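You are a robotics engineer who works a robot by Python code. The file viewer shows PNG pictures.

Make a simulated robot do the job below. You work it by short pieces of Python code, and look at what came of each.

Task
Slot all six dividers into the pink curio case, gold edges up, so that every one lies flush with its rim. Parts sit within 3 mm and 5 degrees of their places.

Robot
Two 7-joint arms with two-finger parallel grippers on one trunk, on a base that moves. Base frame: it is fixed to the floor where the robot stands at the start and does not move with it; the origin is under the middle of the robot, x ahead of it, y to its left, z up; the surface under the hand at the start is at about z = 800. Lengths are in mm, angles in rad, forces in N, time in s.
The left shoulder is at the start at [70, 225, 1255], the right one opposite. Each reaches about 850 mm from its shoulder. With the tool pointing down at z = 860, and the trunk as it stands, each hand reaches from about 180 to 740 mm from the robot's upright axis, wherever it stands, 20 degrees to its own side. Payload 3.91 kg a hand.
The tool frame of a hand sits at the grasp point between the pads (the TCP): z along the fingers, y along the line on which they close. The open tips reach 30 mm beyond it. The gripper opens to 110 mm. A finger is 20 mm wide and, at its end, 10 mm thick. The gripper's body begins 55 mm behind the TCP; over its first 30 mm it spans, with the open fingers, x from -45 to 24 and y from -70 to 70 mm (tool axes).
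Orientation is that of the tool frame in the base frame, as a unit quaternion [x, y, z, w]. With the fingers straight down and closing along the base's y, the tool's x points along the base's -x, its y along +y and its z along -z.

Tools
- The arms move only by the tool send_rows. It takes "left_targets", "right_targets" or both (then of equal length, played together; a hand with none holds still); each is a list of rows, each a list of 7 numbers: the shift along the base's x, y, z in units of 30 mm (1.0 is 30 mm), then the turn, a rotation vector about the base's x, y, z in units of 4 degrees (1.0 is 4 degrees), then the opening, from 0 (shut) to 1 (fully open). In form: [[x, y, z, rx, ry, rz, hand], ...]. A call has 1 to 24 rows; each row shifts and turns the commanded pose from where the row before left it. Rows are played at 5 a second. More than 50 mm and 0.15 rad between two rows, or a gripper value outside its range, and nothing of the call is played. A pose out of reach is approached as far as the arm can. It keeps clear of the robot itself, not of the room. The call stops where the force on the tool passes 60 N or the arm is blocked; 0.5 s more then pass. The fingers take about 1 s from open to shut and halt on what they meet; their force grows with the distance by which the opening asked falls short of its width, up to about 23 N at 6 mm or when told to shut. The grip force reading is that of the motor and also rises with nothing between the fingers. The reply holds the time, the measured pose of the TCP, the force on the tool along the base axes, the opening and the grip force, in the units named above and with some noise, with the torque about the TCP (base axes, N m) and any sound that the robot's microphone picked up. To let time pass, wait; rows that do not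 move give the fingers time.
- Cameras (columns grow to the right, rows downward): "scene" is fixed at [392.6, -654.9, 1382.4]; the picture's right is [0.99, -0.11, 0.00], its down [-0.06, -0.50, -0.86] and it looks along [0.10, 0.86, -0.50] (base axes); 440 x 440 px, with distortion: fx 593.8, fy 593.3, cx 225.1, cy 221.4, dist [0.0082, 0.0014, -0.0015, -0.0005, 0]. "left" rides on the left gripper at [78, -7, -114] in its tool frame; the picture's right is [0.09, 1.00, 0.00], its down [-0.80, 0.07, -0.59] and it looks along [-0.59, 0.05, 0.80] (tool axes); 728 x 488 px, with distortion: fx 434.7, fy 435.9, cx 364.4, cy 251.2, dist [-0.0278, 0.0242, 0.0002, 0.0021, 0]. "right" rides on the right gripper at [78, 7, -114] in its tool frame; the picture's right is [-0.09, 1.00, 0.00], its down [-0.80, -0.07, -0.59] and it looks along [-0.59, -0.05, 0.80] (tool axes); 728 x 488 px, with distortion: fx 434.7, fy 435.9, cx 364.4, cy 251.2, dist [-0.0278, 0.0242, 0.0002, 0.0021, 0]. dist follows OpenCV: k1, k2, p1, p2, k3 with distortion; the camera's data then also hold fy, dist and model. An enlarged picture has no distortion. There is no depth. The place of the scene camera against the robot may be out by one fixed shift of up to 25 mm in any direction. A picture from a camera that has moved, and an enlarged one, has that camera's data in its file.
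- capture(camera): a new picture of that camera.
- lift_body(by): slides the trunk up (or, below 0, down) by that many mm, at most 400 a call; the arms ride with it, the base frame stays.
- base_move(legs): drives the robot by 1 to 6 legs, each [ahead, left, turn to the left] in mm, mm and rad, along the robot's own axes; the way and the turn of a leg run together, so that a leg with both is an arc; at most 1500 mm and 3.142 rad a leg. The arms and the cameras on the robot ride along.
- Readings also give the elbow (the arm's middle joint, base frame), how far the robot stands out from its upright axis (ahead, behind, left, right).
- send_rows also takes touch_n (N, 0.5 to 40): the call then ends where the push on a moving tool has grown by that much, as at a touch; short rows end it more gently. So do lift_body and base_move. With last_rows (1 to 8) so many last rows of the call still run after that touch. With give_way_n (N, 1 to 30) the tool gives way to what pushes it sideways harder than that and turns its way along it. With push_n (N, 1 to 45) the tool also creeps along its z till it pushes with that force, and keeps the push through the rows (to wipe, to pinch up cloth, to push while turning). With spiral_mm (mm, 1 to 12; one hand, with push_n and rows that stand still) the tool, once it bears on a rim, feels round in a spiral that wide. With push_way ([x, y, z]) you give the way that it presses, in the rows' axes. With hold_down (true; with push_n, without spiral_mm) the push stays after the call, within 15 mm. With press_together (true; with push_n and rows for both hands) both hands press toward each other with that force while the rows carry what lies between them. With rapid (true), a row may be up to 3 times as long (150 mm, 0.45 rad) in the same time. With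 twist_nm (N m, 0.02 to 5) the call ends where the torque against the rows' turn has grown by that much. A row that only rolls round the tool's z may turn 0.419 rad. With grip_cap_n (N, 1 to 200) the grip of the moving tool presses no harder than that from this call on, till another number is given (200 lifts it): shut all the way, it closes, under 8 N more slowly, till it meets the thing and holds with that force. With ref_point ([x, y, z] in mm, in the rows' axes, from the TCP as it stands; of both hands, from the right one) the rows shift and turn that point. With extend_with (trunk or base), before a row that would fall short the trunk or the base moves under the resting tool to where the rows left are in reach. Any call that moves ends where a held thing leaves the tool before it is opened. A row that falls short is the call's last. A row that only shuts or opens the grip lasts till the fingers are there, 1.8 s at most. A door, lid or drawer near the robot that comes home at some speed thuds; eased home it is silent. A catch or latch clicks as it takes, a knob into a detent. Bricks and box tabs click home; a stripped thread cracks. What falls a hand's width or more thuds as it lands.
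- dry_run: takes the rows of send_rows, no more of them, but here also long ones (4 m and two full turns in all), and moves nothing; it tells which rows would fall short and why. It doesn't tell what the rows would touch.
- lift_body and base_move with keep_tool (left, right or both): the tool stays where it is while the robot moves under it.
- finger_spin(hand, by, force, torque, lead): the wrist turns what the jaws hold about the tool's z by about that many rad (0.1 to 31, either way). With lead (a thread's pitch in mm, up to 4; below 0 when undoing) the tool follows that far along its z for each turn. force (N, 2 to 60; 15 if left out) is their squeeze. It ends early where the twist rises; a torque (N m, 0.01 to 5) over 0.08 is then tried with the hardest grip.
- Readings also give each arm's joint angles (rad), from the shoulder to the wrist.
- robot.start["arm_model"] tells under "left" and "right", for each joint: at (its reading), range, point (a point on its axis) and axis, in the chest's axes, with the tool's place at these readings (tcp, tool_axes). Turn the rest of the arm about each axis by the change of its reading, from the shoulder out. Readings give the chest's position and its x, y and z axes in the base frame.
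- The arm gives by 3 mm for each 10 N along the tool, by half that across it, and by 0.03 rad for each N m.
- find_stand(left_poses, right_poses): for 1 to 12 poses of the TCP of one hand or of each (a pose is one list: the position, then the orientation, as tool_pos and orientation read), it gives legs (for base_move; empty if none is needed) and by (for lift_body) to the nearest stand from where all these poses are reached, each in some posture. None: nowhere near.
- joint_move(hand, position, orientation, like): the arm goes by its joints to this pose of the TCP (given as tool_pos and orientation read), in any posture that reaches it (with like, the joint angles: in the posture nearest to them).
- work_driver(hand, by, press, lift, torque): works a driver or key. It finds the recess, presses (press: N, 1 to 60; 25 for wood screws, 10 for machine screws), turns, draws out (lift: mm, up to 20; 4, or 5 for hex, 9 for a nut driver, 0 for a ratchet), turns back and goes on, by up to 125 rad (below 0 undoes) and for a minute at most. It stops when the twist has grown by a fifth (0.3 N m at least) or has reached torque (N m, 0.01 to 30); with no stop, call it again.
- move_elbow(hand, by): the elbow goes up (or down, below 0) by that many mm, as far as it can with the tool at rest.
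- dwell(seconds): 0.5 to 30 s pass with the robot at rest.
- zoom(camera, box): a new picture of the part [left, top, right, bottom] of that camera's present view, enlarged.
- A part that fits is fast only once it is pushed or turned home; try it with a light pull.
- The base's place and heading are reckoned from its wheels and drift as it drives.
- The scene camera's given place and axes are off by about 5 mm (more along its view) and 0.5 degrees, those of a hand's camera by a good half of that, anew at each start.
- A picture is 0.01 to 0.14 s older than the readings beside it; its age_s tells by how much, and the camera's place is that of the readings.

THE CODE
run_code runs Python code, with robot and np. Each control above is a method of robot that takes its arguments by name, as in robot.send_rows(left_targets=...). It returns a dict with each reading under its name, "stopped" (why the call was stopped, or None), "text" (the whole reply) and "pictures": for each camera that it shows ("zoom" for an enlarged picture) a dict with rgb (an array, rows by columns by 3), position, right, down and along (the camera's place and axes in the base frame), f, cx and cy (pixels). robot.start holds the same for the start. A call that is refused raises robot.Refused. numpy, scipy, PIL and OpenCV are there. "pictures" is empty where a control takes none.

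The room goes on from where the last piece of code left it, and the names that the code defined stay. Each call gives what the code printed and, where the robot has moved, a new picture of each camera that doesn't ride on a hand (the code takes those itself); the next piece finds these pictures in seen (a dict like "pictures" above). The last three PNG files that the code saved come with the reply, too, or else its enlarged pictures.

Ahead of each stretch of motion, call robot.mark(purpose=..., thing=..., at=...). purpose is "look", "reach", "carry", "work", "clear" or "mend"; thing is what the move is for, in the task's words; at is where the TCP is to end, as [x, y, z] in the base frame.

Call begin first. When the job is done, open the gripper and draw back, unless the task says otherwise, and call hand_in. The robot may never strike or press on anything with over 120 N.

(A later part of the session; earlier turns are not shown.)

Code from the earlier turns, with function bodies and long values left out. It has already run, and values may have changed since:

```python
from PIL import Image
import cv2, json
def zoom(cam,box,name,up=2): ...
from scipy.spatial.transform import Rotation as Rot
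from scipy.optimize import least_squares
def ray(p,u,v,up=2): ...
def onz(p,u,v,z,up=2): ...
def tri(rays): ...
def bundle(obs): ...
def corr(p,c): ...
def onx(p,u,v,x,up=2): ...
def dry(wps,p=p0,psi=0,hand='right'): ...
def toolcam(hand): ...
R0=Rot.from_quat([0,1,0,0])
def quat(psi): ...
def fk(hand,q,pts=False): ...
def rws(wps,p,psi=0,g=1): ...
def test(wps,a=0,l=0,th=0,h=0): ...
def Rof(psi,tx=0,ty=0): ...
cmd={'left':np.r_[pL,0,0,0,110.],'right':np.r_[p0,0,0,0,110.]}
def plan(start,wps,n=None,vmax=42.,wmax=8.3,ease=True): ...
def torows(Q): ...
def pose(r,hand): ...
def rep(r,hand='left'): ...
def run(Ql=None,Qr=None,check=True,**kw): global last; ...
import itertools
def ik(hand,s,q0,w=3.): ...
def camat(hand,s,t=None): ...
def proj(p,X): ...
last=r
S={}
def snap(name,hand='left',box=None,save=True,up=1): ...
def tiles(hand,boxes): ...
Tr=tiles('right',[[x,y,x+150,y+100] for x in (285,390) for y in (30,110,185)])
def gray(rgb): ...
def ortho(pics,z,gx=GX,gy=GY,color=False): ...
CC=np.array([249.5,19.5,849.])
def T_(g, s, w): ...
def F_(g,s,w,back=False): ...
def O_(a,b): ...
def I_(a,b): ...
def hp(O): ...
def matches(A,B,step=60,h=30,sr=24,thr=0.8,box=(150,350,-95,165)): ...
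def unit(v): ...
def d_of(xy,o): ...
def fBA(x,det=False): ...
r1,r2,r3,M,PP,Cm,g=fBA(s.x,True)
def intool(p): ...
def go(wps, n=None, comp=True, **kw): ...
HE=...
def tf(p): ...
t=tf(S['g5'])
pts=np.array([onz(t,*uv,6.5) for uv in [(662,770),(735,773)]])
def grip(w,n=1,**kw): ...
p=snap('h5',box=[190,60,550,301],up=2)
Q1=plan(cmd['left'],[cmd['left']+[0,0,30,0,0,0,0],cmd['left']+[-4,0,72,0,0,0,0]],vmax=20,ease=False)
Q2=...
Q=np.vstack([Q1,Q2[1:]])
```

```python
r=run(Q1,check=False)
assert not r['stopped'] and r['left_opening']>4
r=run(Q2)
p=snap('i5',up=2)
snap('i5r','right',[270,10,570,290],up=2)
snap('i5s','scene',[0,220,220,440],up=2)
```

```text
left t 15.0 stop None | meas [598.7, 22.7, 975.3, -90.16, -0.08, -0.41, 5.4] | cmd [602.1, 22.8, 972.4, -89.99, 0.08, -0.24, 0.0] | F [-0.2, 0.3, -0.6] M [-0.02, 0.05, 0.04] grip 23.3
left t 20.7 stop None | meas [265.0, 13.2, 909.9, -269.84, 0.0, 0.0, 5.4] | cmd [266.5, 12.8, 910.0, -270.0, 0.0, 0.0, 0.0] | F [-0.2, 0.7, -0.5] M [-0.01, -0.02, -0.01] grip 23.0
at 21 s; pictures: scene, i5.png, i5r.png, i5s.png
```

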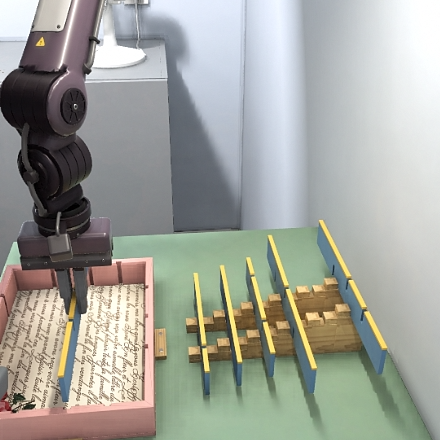

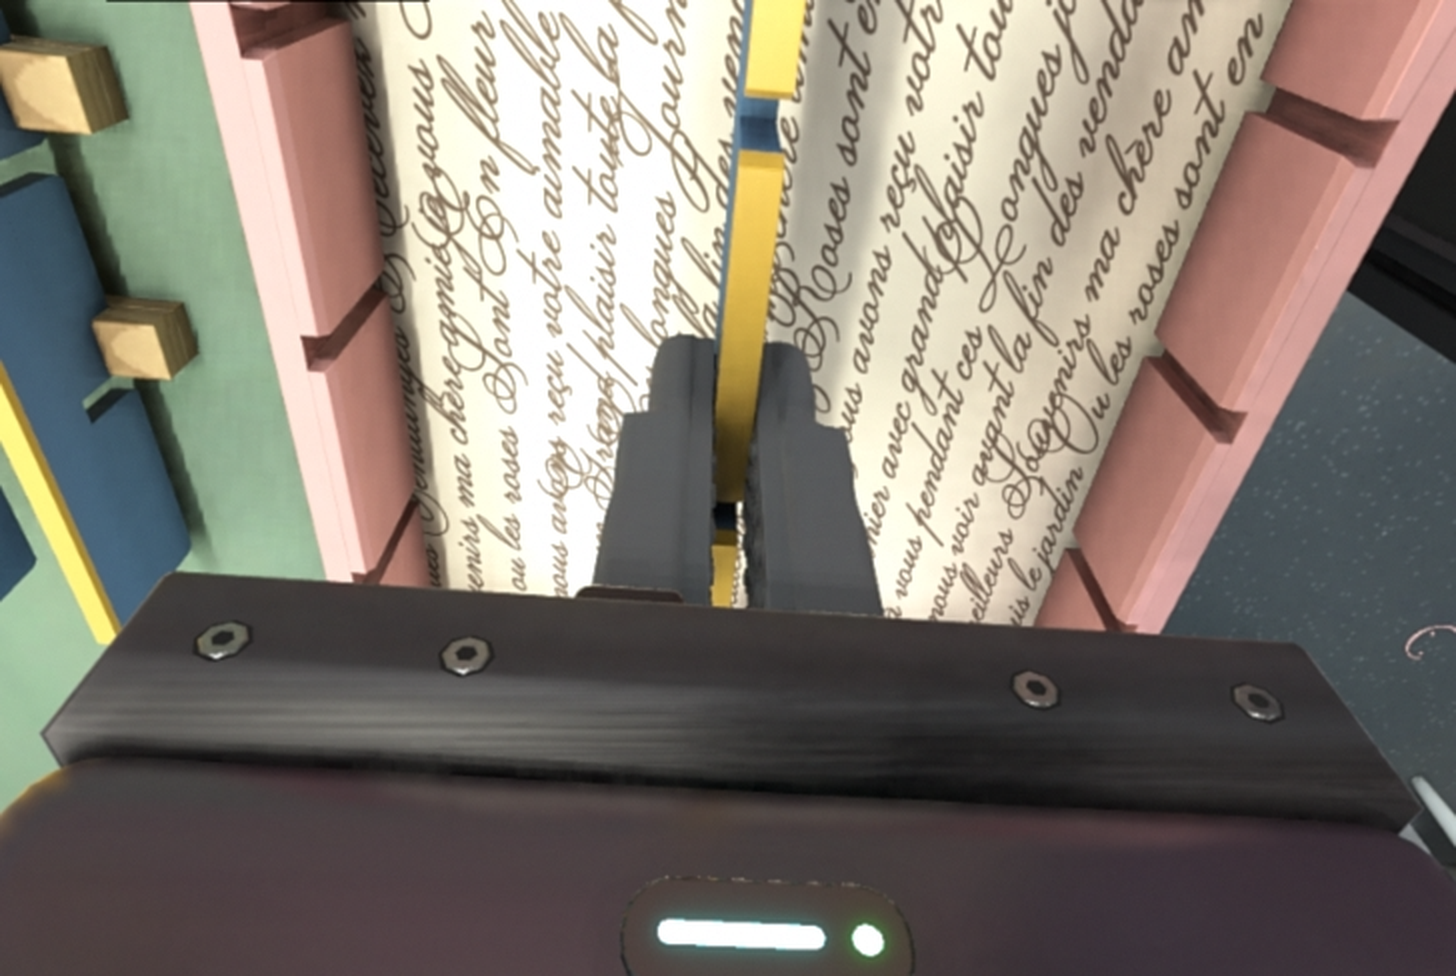

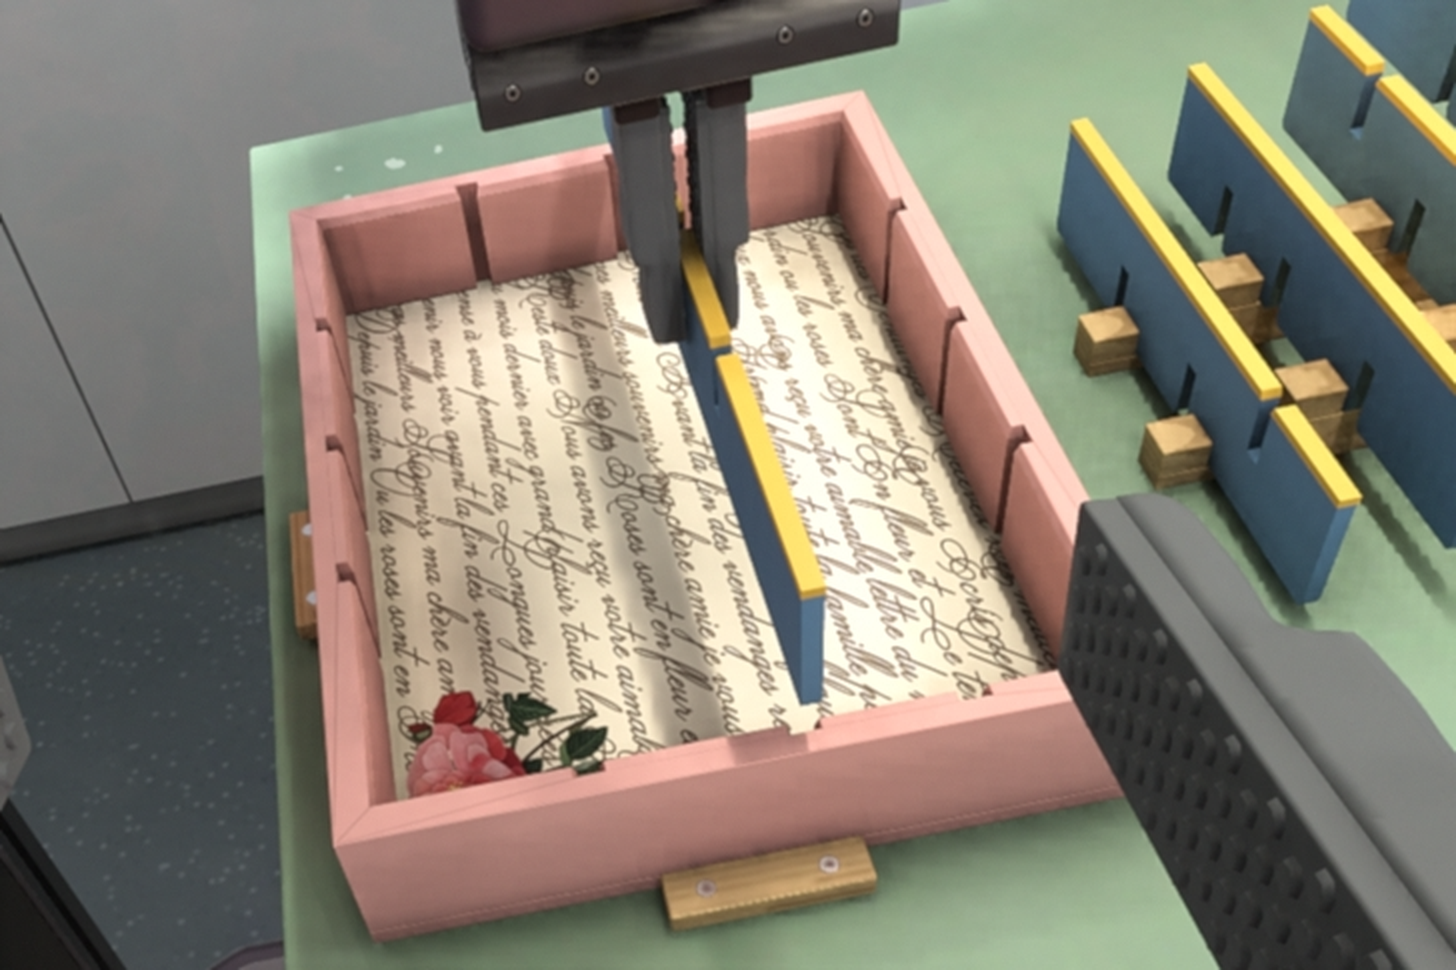

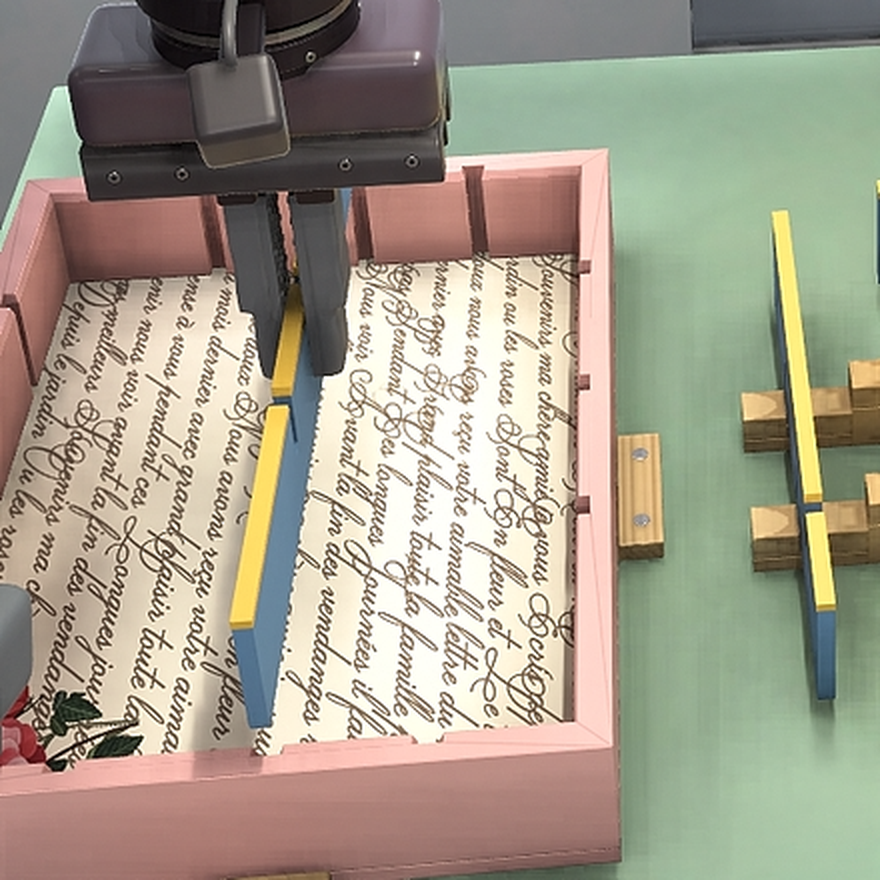

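```python
ZF=CC[2]-M['H']
REF=ortho([corr(p,Cm[3]) for p in Tr],ZF)
def locate(pics,c0,hand,verbose=True):
    c=np.array(c0,float); o=np.array(pics[0]['position'],float)
    for it,sr in enumerate((30,8)):
        O=ortho([corr(p,c) for p in pics],ZF)
        m=matches(REF,O,step=28,h=24,sr=sr,thr=0.82,box=(146,353,-108,168))
        d=Rot.from_rotvec(c[3:]).inv().apply(unit(np.c_[m[:,2:],np.full(len(m),ZF)]-o-c[:3]))
        def f(x):
            a=Rot.from_rotvec(x[3:]).apply(d); oo=o+x[:3]
            e=(oo+a*((ZF-oo[2])/a[:,2:]))[:,:2]-m[:,:2]
            return np.r_[e.ravel()/0.1,(x[:3]-c0[:3])/3,(x[3:]-c0[3:])/0.006]
        s=least_squares(f,c,x_scale=[1,1,1,.003,.003,.003],loss='cauchy'); c=s.x
    if verbose: print(hand,'n',len(m),'med',np.median(np.abs(s.fun[:-6])).round(2)*0.1,'corr',c[:3].round(2).tolist(),np.degrees(c[3:]).round(2).tolist())
    return c
DH=42.6; DT=3.05
DIV={5:(154.4,[-54.9,10.1,80.0]),6:(154.4,[10.1,80.0]),4:(154.4,[10.1]),3:(109.65,[-44.7,62.2]),1:(109.65,[62.2]),2:(109.65,[])}
SLOT={5:(M['gB'],0,90),6:(M['gA'],0,90),4:(M['gC'],0,90),3:(0,M['g3'],0),1:(0,M['g1'],0),2:(0,M['g2'],0)}
def prisms(k):
    L,ns=DIV[k]; e=[(-L,-L)]
    for n in ns: e+=[(n-4.42,n-3.45),(n+4.42,n+3.45)]
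    e+=[(L,L)]; out=[]
    for a,b in zip(e[::2],e[1::2]):
        out.append(('g',np.array([[s_[i],t_,h_] for s_ in (a,b) for t_ in(-DT,DT) for i,h_ in((0,0),(1,-3.0))])))
    out.append(('b',np.array([[s_,t_,h_] for s_ in(-L,L) for t_ in(-DT,DT) for h_ in(-3,-DH)])))
    return out
def dT(x):  # x: centre of top edge, yaw, pitch, roll (deg)
    return Rot.from_euler('ZYX',x[3:6],degrees=True).as_matrix(),x[:3]
def chan(p):
    if 'ch' not in p:
        a=p['rgb'].astype(np.float32); s_=a.sum(2)+30
        p['ch']={'g':(np.minimum(a[...,0],a[...,1])-a[...,2])/s_*(np.clip((a[...,0]-a[...,1])/s_+0.03,0,0.03)/0.03),'b':(a[...,2]-a[...,0])/s_}
    return p['ch']
from scipy.spatial import ConvexHull
from scipy.ndimage import map_coordinates
def edges(k,x,pics,w):
    R,t=dT(x); out=[]
    for pi,p in enumerate(pics):
        H_,W_=p['rgb'].shape[:2]; ch=chan(p)
        for kind,V in prisms(k):
            Xw=V@R.T+t; rel=Xw-p['position']
            # silhouette edges of a box, by facing faces
            faces={(ax,sg):[i for i in range(8) if (i>>(2-ax))&1==sg] for ax in range(3) for sg in(0,1)}
            cen=Xw.mean(0); vis={}
            for key,id_ in faces.items():
                n=np.cross(Xw[id_[1]]-Xw[id_[0]],Xw[id_[2]]-Xw[id_[0]]); n*=np.sign(n@(Xw[id_].mean(0)-cen)); vis[key]=n@rel[id_[0]]<0
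            for f1,f2 in itertools.combinations(faces,2):
                if f1[0]==f2[0] or vis[f1]==vis[f2]: continue
                i,j=sorted(set(faces[f1])&set(faces[f2]))
                if kind=='b' and V[i,2]>-5 and V[j,2]>-5: continue
                Ln=np.linalg.norm(V[i]-V[j])
                if Ln<4: continue
                ns=max(1,int(Ln/9))
                for q in range(ns):
                    tt=(q+np.linspace(0.2,0.8,9))/ns; Pl=V[i]+tt[:,None]*(V[j]-V[i]); Pw=Pl@R.T+t
                    dep=(Pw-p['position'])@p['along']
                    if dep.min()<40: continue
                    uv=proj(p,Pw); ppm=p['f']/dep.mean(); dd=uv[-1]-uv[0]
                    if np.linalg.norm(dd)<2: continue
                    nn=np.array([-dd[1],dd[0]])/np.linalg.norm(dd)
                    inw=proj(p,Pw[4]+0.02*(cen-Pw[4]))[0]-uv[4]
                    if nn@inw>0: nn=-nn
                    off=np.arange(-w*ppm-2.5,w*ppm+2.6,0.25); G=uv[:,None,:]+off[None,:,None]*nn
                    if G[...,0].min()<1 or G[...,1].min()<1 or G[...,0].max()>W_-2 or G[...,1].max()>H_-2: continue
                    pr=map_coordinates(ch[kind],[G[...,1],G[...,0]],order=1).mean(0)
                    gr=pr[:-12]-pr[12:]; a=gr.argmax()
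                    if a in(0,len(gr)-1) or gr[a]<0.05 or pr[a]<(0.15 if kind=='g' else 0.02): continue
                    wt=np.clip(gr-0.6*gr[a],0,None)*(np.abs(np.arange(len(gr))-a)<10); o_=(off[6:-6]*wt).sum()/wt.sum()
                    out.append((pi,Pl[4],uv[4]+o_*nn,nn,ppm,kind))
    return out
def fitdiv(k,x0,pics,ws=(3,1.5,0.8),verbose=True):
    x=np.array(x0,float)
    for w in ws:
        E=edges(k,x,pics,w); gi=np.array([e[0] for e in E]); Pl=np.array([e[1] for e in E]); U=np.array([e[2] for e in E]); N=np.array([e[3] for e in E]); pm=np.array([e[4] for e in E])
        def f(x):
            R,t=dT(x); Pw=Pl@R.T+t; uv=np.zeros_like(U)
            for i in set(gi): uv[gi==i]=proj(pics[i],Pw[gi==i])
            return np.r_[((uv-U)*N).sum(1)/pm/0.15,(x-x0)/[4,4,4,2,2,1.]]
        s=least_squares(f,x,loss='soft_l1' if w>1 else 'cauchy'); x=s.x
    sd=np.sqrt(np.diag(np.linalg.inv(s.jac.T@s.jac)))
    if verbose: print('div',k,'n',np.bincount(gi).tolist(),'med',(np.median(np.abs(s.fun[:-6]))*0.15).round(2),'x',x.round(2).tolist(),'sd',sd.round(2).tolist())
    return x,E
def overlay(k,x,p,E=None,pi=None,up=2):
    im=cv2.resize(p['rgb'],None,fx=up,fy=up,interpolation=cv2.INTER_CUBIC).copy(); R,t=dT(x)
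    for kind,V in prisms(k):
        for i in range(8):
            for b in(1,2,4):
                if not i&b:
                    Pw=(V[i]+np.linspace(0,1,30)[:,None]*(V[i+b]-V[i]))@R.T+t; Pw=Pw[(Pw-p['position'])@p['along']>40]
                    if len(Pw)>1: cv2.polylines(im,[np.int32(((proj(p,Pw)+.5)*up-.5)*8)],False,(255,0,0),1,cv2.LINE_AA,3)
    for e in E or []:
        if e[0]==pi: cv2.circle(im,tuple(np.int32((e[2]+.5)*up-.5).tolist()),2,(0,160,0),-1)
    return im
cS=Cm[0].copy(); cR=Cm[3].copy(); cL=Cm[4].copy()
def views():
    global cS,cR,cL
    TL=tiles('left',[[100,0,400,200],[330,0,630,200],[150,130,450,330],[330,130,630,330],[245,0,485,160]])
    TR=tiles('right',[[285,15,465,135],[370,15,550,135],[285,110,465,230],[370,110,550,230],[330,150,510,270]])
    TS=tiles('scene',[[0,250,100,350],[60,250,160,350],[0,335,100,435],[60,335,160,435]])
    cL=locate(TL,Cm[4],'left'); cR=locate(TR,Cm[3],'right')
    return [corr(p,cL) for p in TL],[corr(p,cR) for p in TR],[corr(p,cS) for p in TS]
def toolpose(pL_):
    A=np.c_[pL_['right'],pL_['down'],pL_['along']]; B=np.c_[HE['right'],HE['down'],HE['along']]
    R=Rot.from_matrix(A@B.T); return pL_['position']-R.apply(HE['position']),R
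VL,VR,VS=views()
print('scene check'); locate(tiles('scene',[[0,250,100,350],[60,250,160,350],[0,335,100,435],[60,335,160,435]]),Cm[0],'scene')
tp,tR=toolpose(VL[0]); print('tcp',tp,(tR*R0.inv()).as_euler('zxy',degrees=True).round(2).tolist())
x0=np.r_[tp+tR.apply([-5.5,0.3,8.7]),90,0,0]
x,E=fitdiv(5,x0,VL+VR+VS)
fitdiv(5,x,VR+VS,ws=(0.8,)); fitdiv(5,x,VL,ws=(0.8,))
Image.fromarray(overlay(5,x,VL[4],E,4)).save('o1.png');Image.fromarray(overlay(5,x,VR[4],E,9)).save('o2.png');Image.fromarray(overlay(5,x,VS[2],E,12)).save('o3.png')
```

```text
left n 487 med 0.012 corr [1.02, -2.71, 3.66] [-0.04, 0.1, 0.13]
right n 877 med 0.011000000000000001 corr [0.47, 2.11, -2.85] [-0.06, 0.07, 0.05]
scene check
scene n 788 med 0.013000000000000001 corr [-2.04, 5.47, 11.66] [0.09, -0.53, 0.13]
tcp [264.6  10.4 913.9] [90.22, -0.04, 0.18]
div 5 n [17, 18, 8, 8, 14, 27, 24, 43, 43, 22, 32, 31, 33, 25] med 0.06 x [264.36, 14.17, 907.71, 90.18, 0.2, -0.14] sd [0.02, 0.07, 0.09, 0.01, 0.05, 0.03]
div 5 n [26, 25, 43, 43, 22, 32, 31, 33, 25] med 0.05 x [264.34, 14.04, 907.74, 90.18, 0.19, -0.2] sd [0.03, 0.11, 0.08, 0.01, 0.05, 0.04]
div 5 n [17, 18, 8, 7, 14] med 0.01 x [264.41, 13.98, 907.98, 90.26, 1.16, 0.12] sd [0.1, 0.26, 1.33, 0.11, 1.64, 0.08]
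at 21 s; pictures: o1.png, o2.png, o3.png
```

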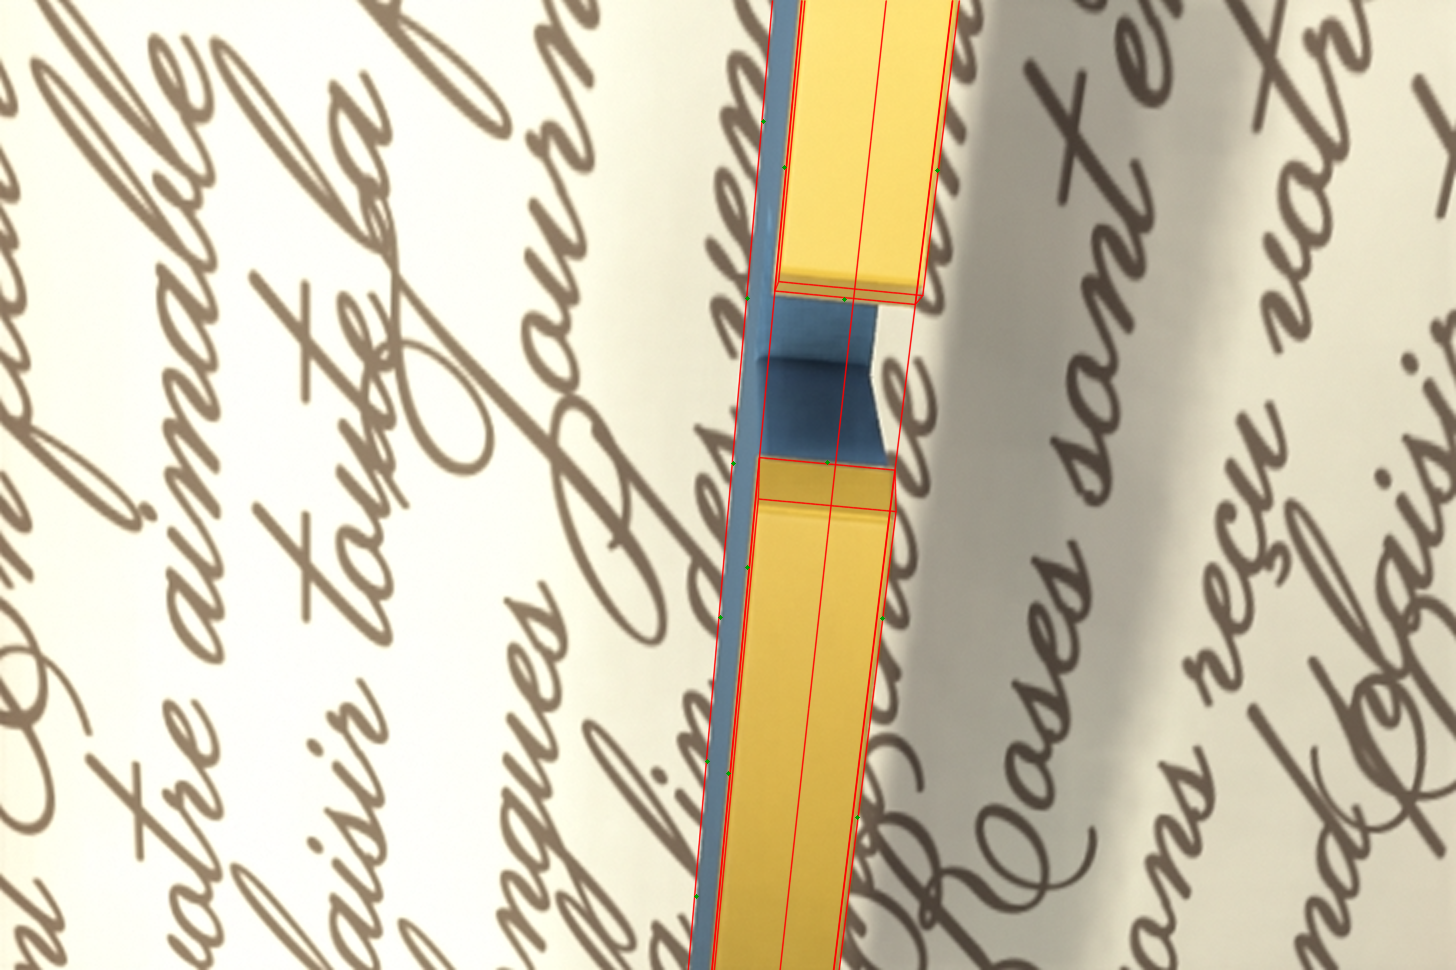

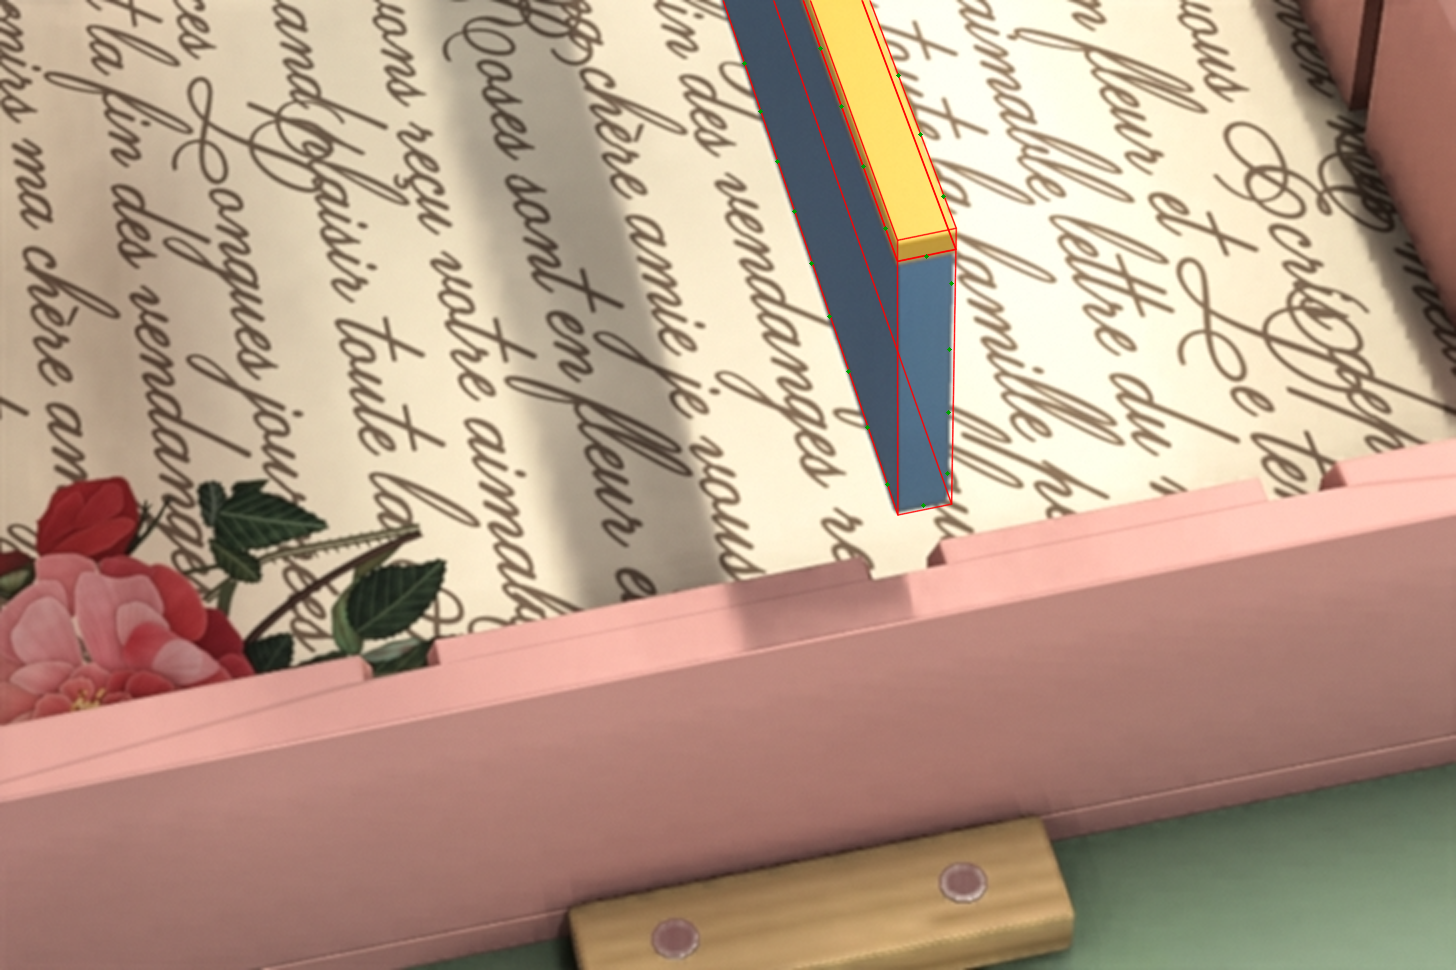

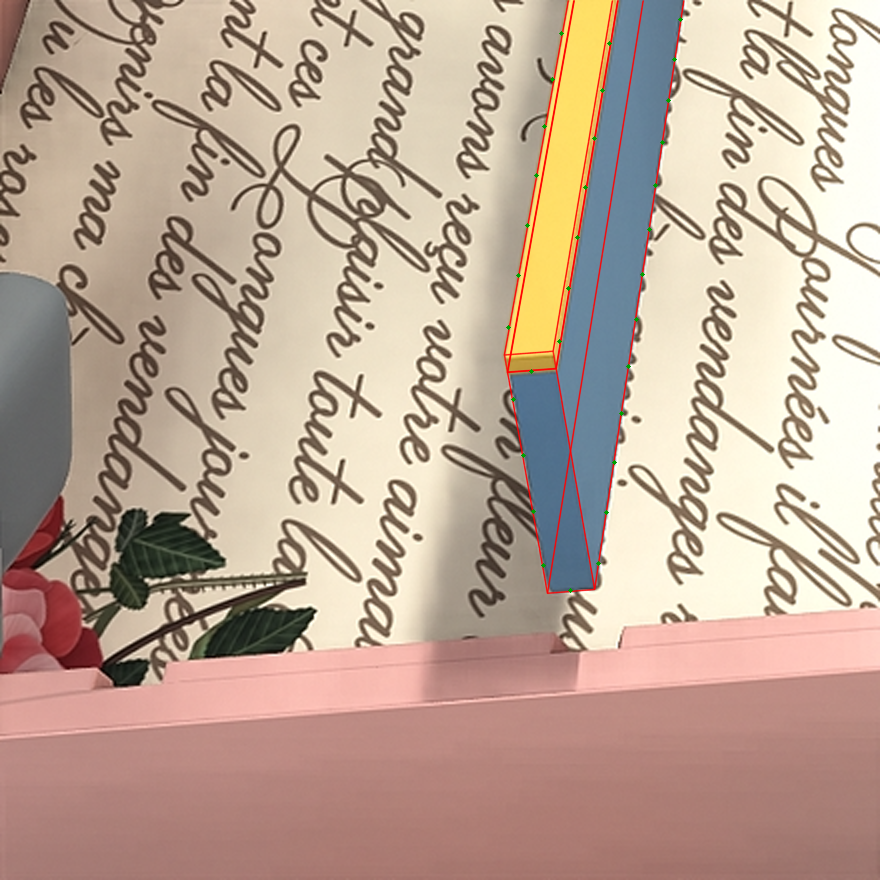

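```python
def target(k): return np.array([CC[0]+SLOT[k][0],CC[1]+SLOT[k][1],CC[2],SLOT[k][2],0,0])
def err(k,x):
    R,t=dT(x); L=DIV[k][0]; Rt,tt=dT(target(k))
    e=np.array([(R@np.array([s_*L,0,-DH])+t)-(Rt@np.array([s_*L,0,0])+tt) for s_ in(-1,1)])@Rt
    print('bottom ends (along, across, over rim):',e.round(2).tolist()); return e
def correction(k,x,ztop,tcp):
    # command change that brings the held divider onto its slot with its top at ztop
    R,t=dT(x); g=target(k); g[2]=ztop; Rt,tt=dT(g); D=Rt@R.T
    d=np.zeros(7); d[:3]=tt+D@(tcp-t)-tcp; rv=Rot.from_matrix(D).as_rotvec(degrees=True); d[3:6]=rv[2],rv[0],rv[1]
    return d
err(5,x); d=correction(5,x,CC[2]+DH+3,tp); print(d.round(2).tolist())
robot.mark(purpose='carry',thing='long divider with three top notches',at=[265.3,18.6,851.5])
Q=np.array([cmd['left'],cmd['left']+d*[.7,.7,.45,.7,.7,.7,0],cmd['left']+d]); r=run(Q,check=False)
def measure(k,xprev=None,rel=None,ws=(3,1.5,0.8)):
    global VL,VR,VS,tp,tR,E
    VL,VR,VS=views(); tp,tR=toolpose(VL[0])
    x0=np.r_[tp+tR.apply(rel),SLOT[k][2],0,0] if rel is not None else xprev
    x,E=fitdiv(k,x0,VL+VR+VS,ws=ws); err(k,x); print('tcp',tp,'rel',tR.inv().apply(x[:3]-tp)); return x
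rel=tR.inv().apply(x[:3]-tp)
x=measure(5,rel=rel)
```

```text
bottom ends (along, across, over rim): [[-5.47, -0.34, 16.64], [-5.48, 0.63, 15.58]]
[0.25, 5.31, -13.13, -0.18, 0.2, 0.14, 0.0]
left t 21.8 stop None | meas [265.0, 16.5, 897.8, -270.32, 0.08, 0.24, 5.4] | cmd [266.75, 18.11, 896.87, -270.18, 0.2, 0.14, 0.0] | F [0.3, 0.4, 0.1] M [-0.01, 0.0, 0.0] grip 23.2
left n 463 med 0.012 corr [-0.11, -3.17, 3.68] [-0.16, 0.21, 0.08]
right n 865 med 0.012 corr [0.54, 2.03, -2.92] [-0.05, 0.07, 0.05]
div 5 n [17, 18, 8, 7, 14, 20, 20, 47, 47, 27, 28, 28, 36, 28] med 0.07 x [263.6, 18.55, 895.44, 89.73, 0.12, -0.2] sd [0.03, 0.07, 0.1, 0.01, 0.06, 0.03]
bottom ends (along, across, over rim): [[-1.03, 1.59, 4.15], [-1.03, 0.13, 3.53]]
tcp [263.7  14.8 901.6] rel [-3.7  0.1  6.2]
at 22 s; pictures: scene, 179_zoom.png, 180_zoom.png, 181_zoom.png
```

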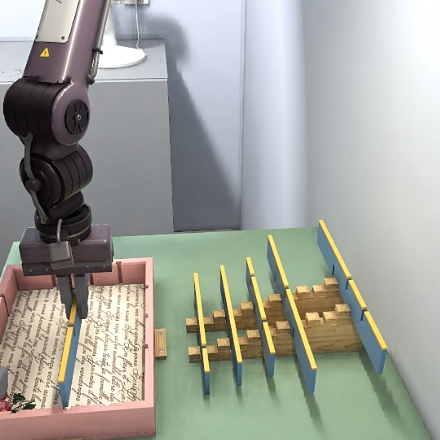

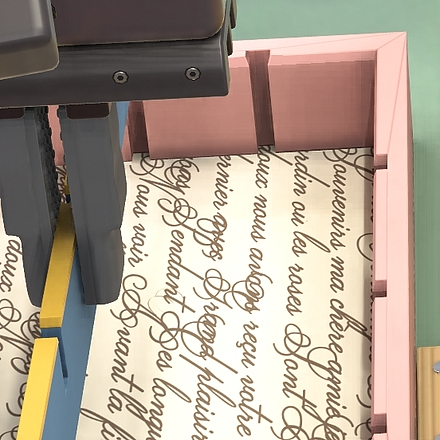

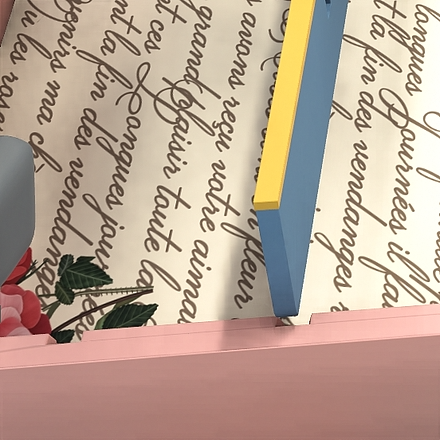

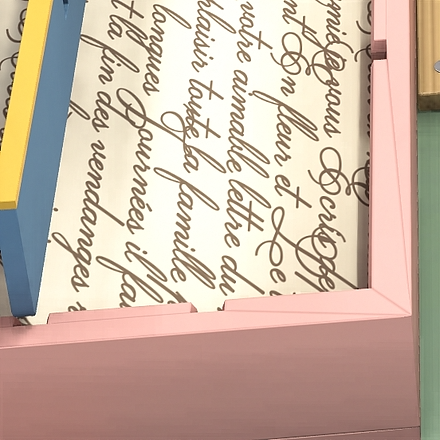

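```python
d=correction(5,x,CC[2]+DH+1.2,tp); d[4:6]=0; print(d.round(2).tolist())
r=run(np.array([cmd['left'],cmd['left']+d]),check=False)
x=measure(5,rel=rel); print(r['left_joint angles'])
Image.fromarray(VR[4]['rgb']).save('o1.png')
```

```text
[1.05, 0.93, -2.65, 0.27, 0.0, 0.0, 0.0]
left t 22.4 stop None | meas [265.3, 17.9, 895.4, -269.84, 0.16, 0.16, 5.4] | cmd [267.8, 19.04, 894.22, -269.91, 0.2, 0.14, 0.0] | F [-0.1, -0.6, -0.4] M [-0.04, 0.02, 0.01] grip 23.1
left n 455 med 0.013000000000000001 corr [1.0, -4.22, 4.36] [-0.16, 0.13, 0.04]
right n 862 med 0.013000000000000001 corr [0.54, 2.05, -2.93] [-0.05, 0.07, 0.05]
div 5 n [17, 18, 8, 9, 14, 22, 22, 47, 46, 27, 27, 28, 36, 34] med 0.06 x [264.88, 19.52, 892.8, 90.18, 0.06, -0.07] sd [0.03, 0.08, 0.1, 0.01, 0.06, 0.03]
bottom ends (along, across, over rim): [[-0.02, -0.82, 1.36], [-0.02, 0.18, 1.05]]
tcp [265.2  15.8 898.9] rel [-3.7  0.2  6.1]
[2.066, -0.099, -2.313, 2.215, -0.663, 0.0, -1.021]
at 22 s; pictures: scene, o1.png
```

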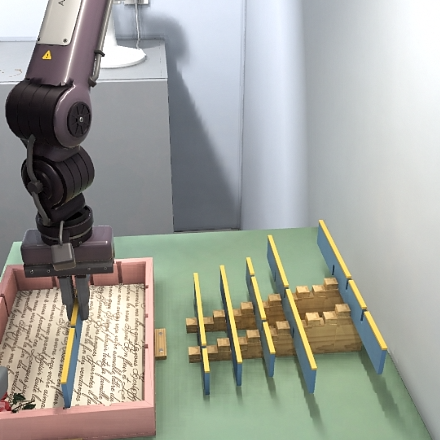

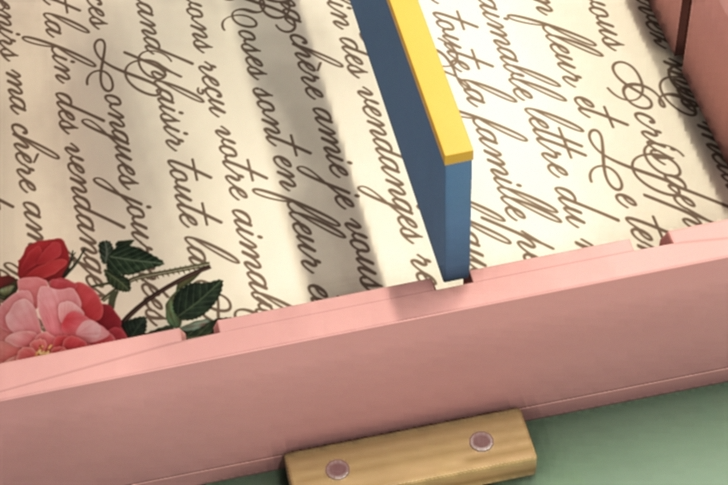

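```python
def down(dist,d=None,touch=8,first=(2,2,3),step=4.5):
    zs=list(np.cumsum(first)); 
    while zs[-1]<dist-1e-6: zs.append(min(dist,zs[-1]+(step if dist-zs[-1]>7 else 2.5)))
    zs=[z for z in zs if z<=dist+1e-6]
    d=np.zeros(7) if d is None else np.array(d,float); d[2]=0
    Q=np.array([cmd['left']]+[cmd['left']+d+[0,0,-z,0,0,0,0] for z in zs])
    r=run(Q,touch_n=touch); print(r['text'].split('time_s')[0]); return r
robot.mark(purpose='carry',thing='long divider with three top notches',at=[265.1,17.9,851])
r=down(46.5,[-0.2,0,0,-0.05,0,0,0])
x=measure(5,rel=rel)
Image.fromarray(VR[4]['rgb']).save('o1.png')
```

```text
left t 25.4 stop stopped in row 13 (left hand): the force on the tool changed by as much as was asked; the commanded pose now lies on the row's line, as far along as the tool got | meas [266.5, 18.6, 852.3, -269.84, 0.16, 0.16, 5.4] | cmd [267.6, 19.04, 847.72, -269.96, 0.2, 0.14, 0.0] | F [-0.1, -2.0, -0.8] M [-0.04, 0.0, -0.03] grip 23.4

left n 358 med 0.011000000000000001 corr [1.14, -4.19, 3.76] [-0.09, 0.31, 0.0]
right n 816 med 0.013000000000000001 corr [0.47, 1.45, -2.98] [-0.05, 0.08, 0.03]
div 5 n [17, 18, 7, 7, 14, 2, 2, 45, 45, 34, 9, 10, 40, 40] med 0.05 x [264.66, 19.44, 849.88, 90.02, 0.19, 0.12] sd [0.03, 0.07, 0.15, 0.02, 0.1, 0.04]
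bottom ends (along, across, over rim): [[-0.2, -0.01, -41.22], [-0.2, 0.09, -42.22]]
tcp [264.8  15.5 856.2] rel [-3.9  0.1  6.3]
at 25 s; pictures: scene, o1.png
```

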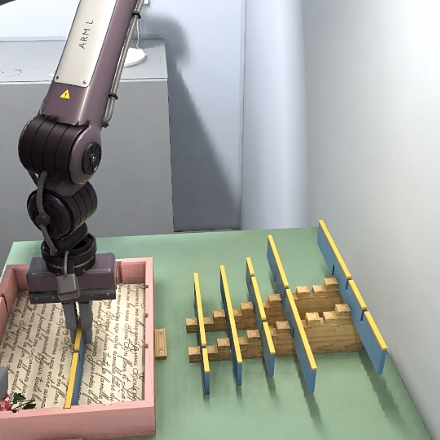

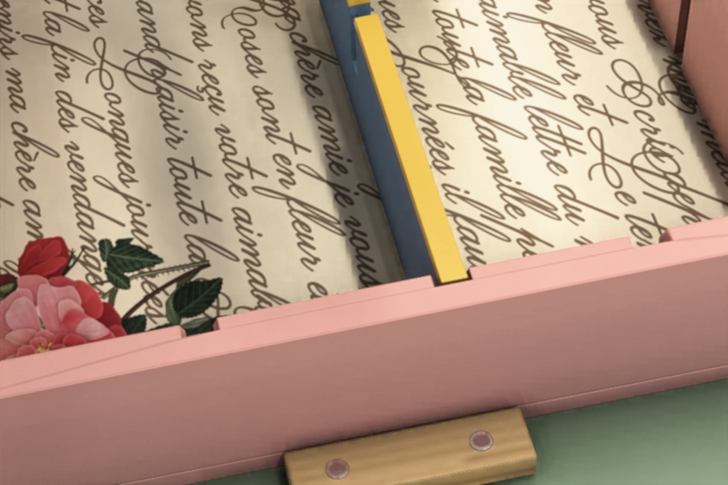

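```python
cmd['left'][2]=pose(last,'left')[2]-1.2
def views():
    global cS,cR,cL
    TL=tiles('left',[[100,0,400,200],[330,0,630,200],[150,130,450,330],[330,130,630,330],[245,0,485,160]])
    TR=tiles('right',[[285,15,465,135],[370,15,550,135],[285,110,465,230],[370,110,550,230],[330,150,510,270]])
    TS=tiles('scene',[[0,250,100,350],[60,250,160,350],[0,335,100,435],[60,335,160,435]])
    cL=locate(TL,np.r_[0,0,3.5,0,0,0],'left'); cR=locate(TR,Cm[3],'right'); cS=locate(TS,Cm[0],'scene')
    return [corr(p,cL) for p in TL],[corr(p,cR) for p in TR],[corr(p,cS) for p in TS]
def release(thing,up=48):
    robot.mark(purpose='clear',thing=thing,at=list(cmd['left'][:3]+[0,0,up]))
    a=cmd['left'].copy(); a[6]=22; b=a+[0,0,up*0.35,0,0,0,2]; c=a+[0,0,up,0,0,0,4]
    return run(np.array([cmd['left'],a,b,c]))
r=release('long divider with three top notches')
robot.mark(purpose='reach',thing='short divider with two top notches',at=[519.4,12.8,877.6])
r=go([(300,17,935,-250,0,0,26),(400,15,955,-180,0,0,26),(495,13,950,-108,0,0,26),(519.4,12.8,925,-90.15,0,0,26)],wmax=8.5)
p=snap('p3',up=2); snap('c5','right',[270,10,570,290],up=2)
```

```text
left t 27.1 stop None | meas [265.6, 19.8, 900.3, -269.92, 0.24, 0.24, 25.4] | cmd [267.6, 19.04, 899.1, -269.96, 0.2, 0.14, 26.0] | F [0.3, 0.3, -0.2] M [0.0, -0.01, -0.04] grip 0.1
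left t 32.2 stop None | meas [519.0, 10.4, 923.8, -90.0, -0.08, 0.08, 25.4] | cmd [521.4, 12.04, 923.8, -90.19, -0.05, -0.1, 26.0] | F [0.6, 0.2, 0.3] M [0.0, -0.03, -0.01] grip 0.1
at 32 s; pictures: scene, p3.png, c5.png
```

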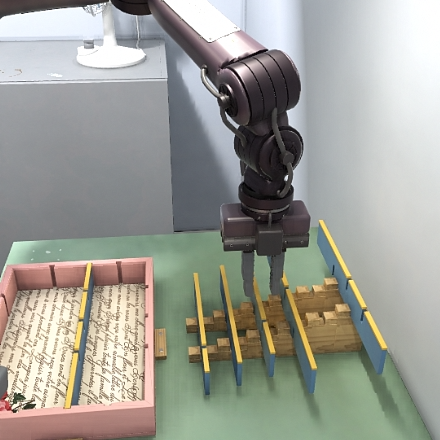

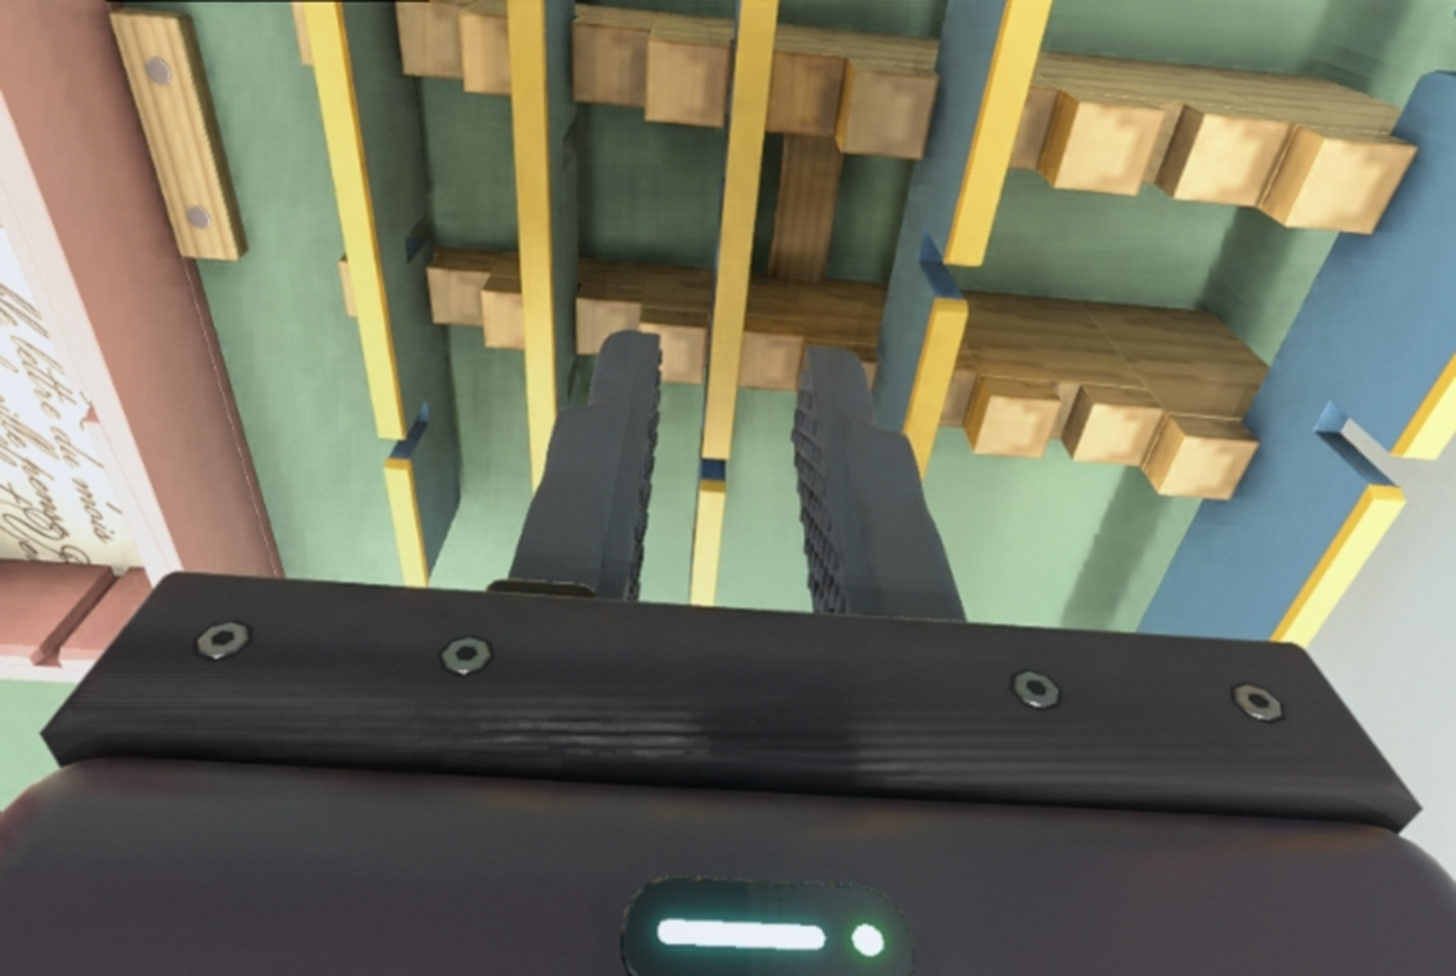

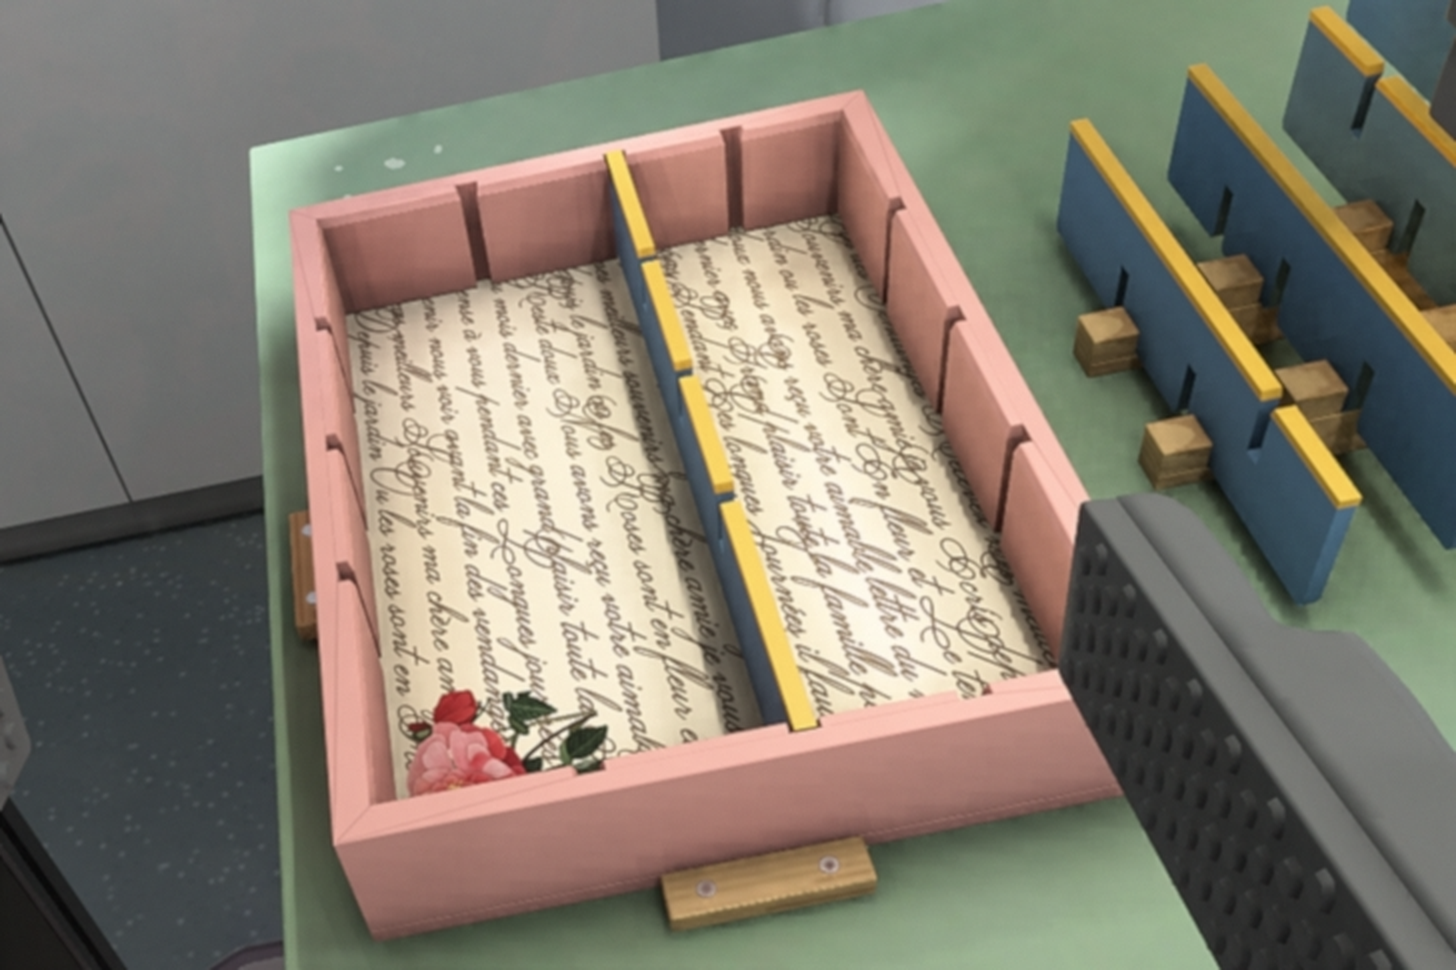

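```python
def fitdiv(k,x0,pics,ws=(3,1.5,0.8),verbose=True,psd=(4,4,4,2,2,1.)):
    x0=np.array(x0,float); x=x0.copy()
    for w in ws:
        E=edges(k,x,pics,w); gi=np.array([e[0] for e in E]); Pl=np.array([e[1] for e in E]); U=np.array([e[2] for e in E]); N=np.array([e[3] for e in E]); pm=np.array([e[4] for e in E])
        def f(x):
            R,t=dT(x); Pw=Pl@R.T+t; uv=np.zeros_like(U)
            for i in set(gi): uv[gi==i]=proj(pics[i],Pw[gi==i])
            return np.r_[((uv-U)*N).sum(1)/pm/0.15,(x-x0)/np.array(psd)]
        s=least_squares(f,x,loss='soft_l1' if w>1 else 'cauchy'); x=s.x
    sd=np.sqrt(np.diag(np.linalg.inv(s.jac.T@s.jac)))
    if verbose: print('div',k,'n',np.bincount(gi).tolist(),'med',(np.median(np.abs(s.fun[:-6]))*0.15).round(2),'x',x.round(2).tolist(),'sd',sd.round(2).tolist())
    return x,E
RACK={1:(434.45,849.2,-90),2:(476.2,861.4,90),3:(518.2,873.2,90),4:(560.5,885.4,90),6:(644.3,909.4,-90)}
def rackfit(k):
    m=pose(last,'left'); m[4:6]=(m[4:6]+cmd['left'][4:6]*0)/2
    T=tiles('left',[[245,0,485,160],[245,140,485,300]]); ps=[]
    for p in T:
        q=dict(p); q.update({a:b for a,b in camat('left',m,HE).items()}); ps.append(q)
    x0=[RACK[k][0]+1.2,18.8,RACK[k][1]-2.6,RACK[k][2],0,0]
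    x,E=fitdiv(k,x0,ps,psd=(4,4,0.5,1,0.2,0.5))
    Image.fromarray(np.vstack([overlay(k,x,ps[0],E,0,1),overlay(k,x,ps[1],E,1,1)])).save('o1.png')
    print('hand',m.round(2).tolist()); return x
xr=rackfit(3)
```

```text
div 3 n [16, 9] med 0.07 x [518.59, 19.19, 870.82, 90.05, 0.0, 0.15] sd [0.07, 0.51, 0.66, 0.09, 0.2, 0.14]
hand [519.0, 10.4, 923.8, -90.0, -0.04, 0.04, 25.4]
at 32 s; pictures: o1.png
```

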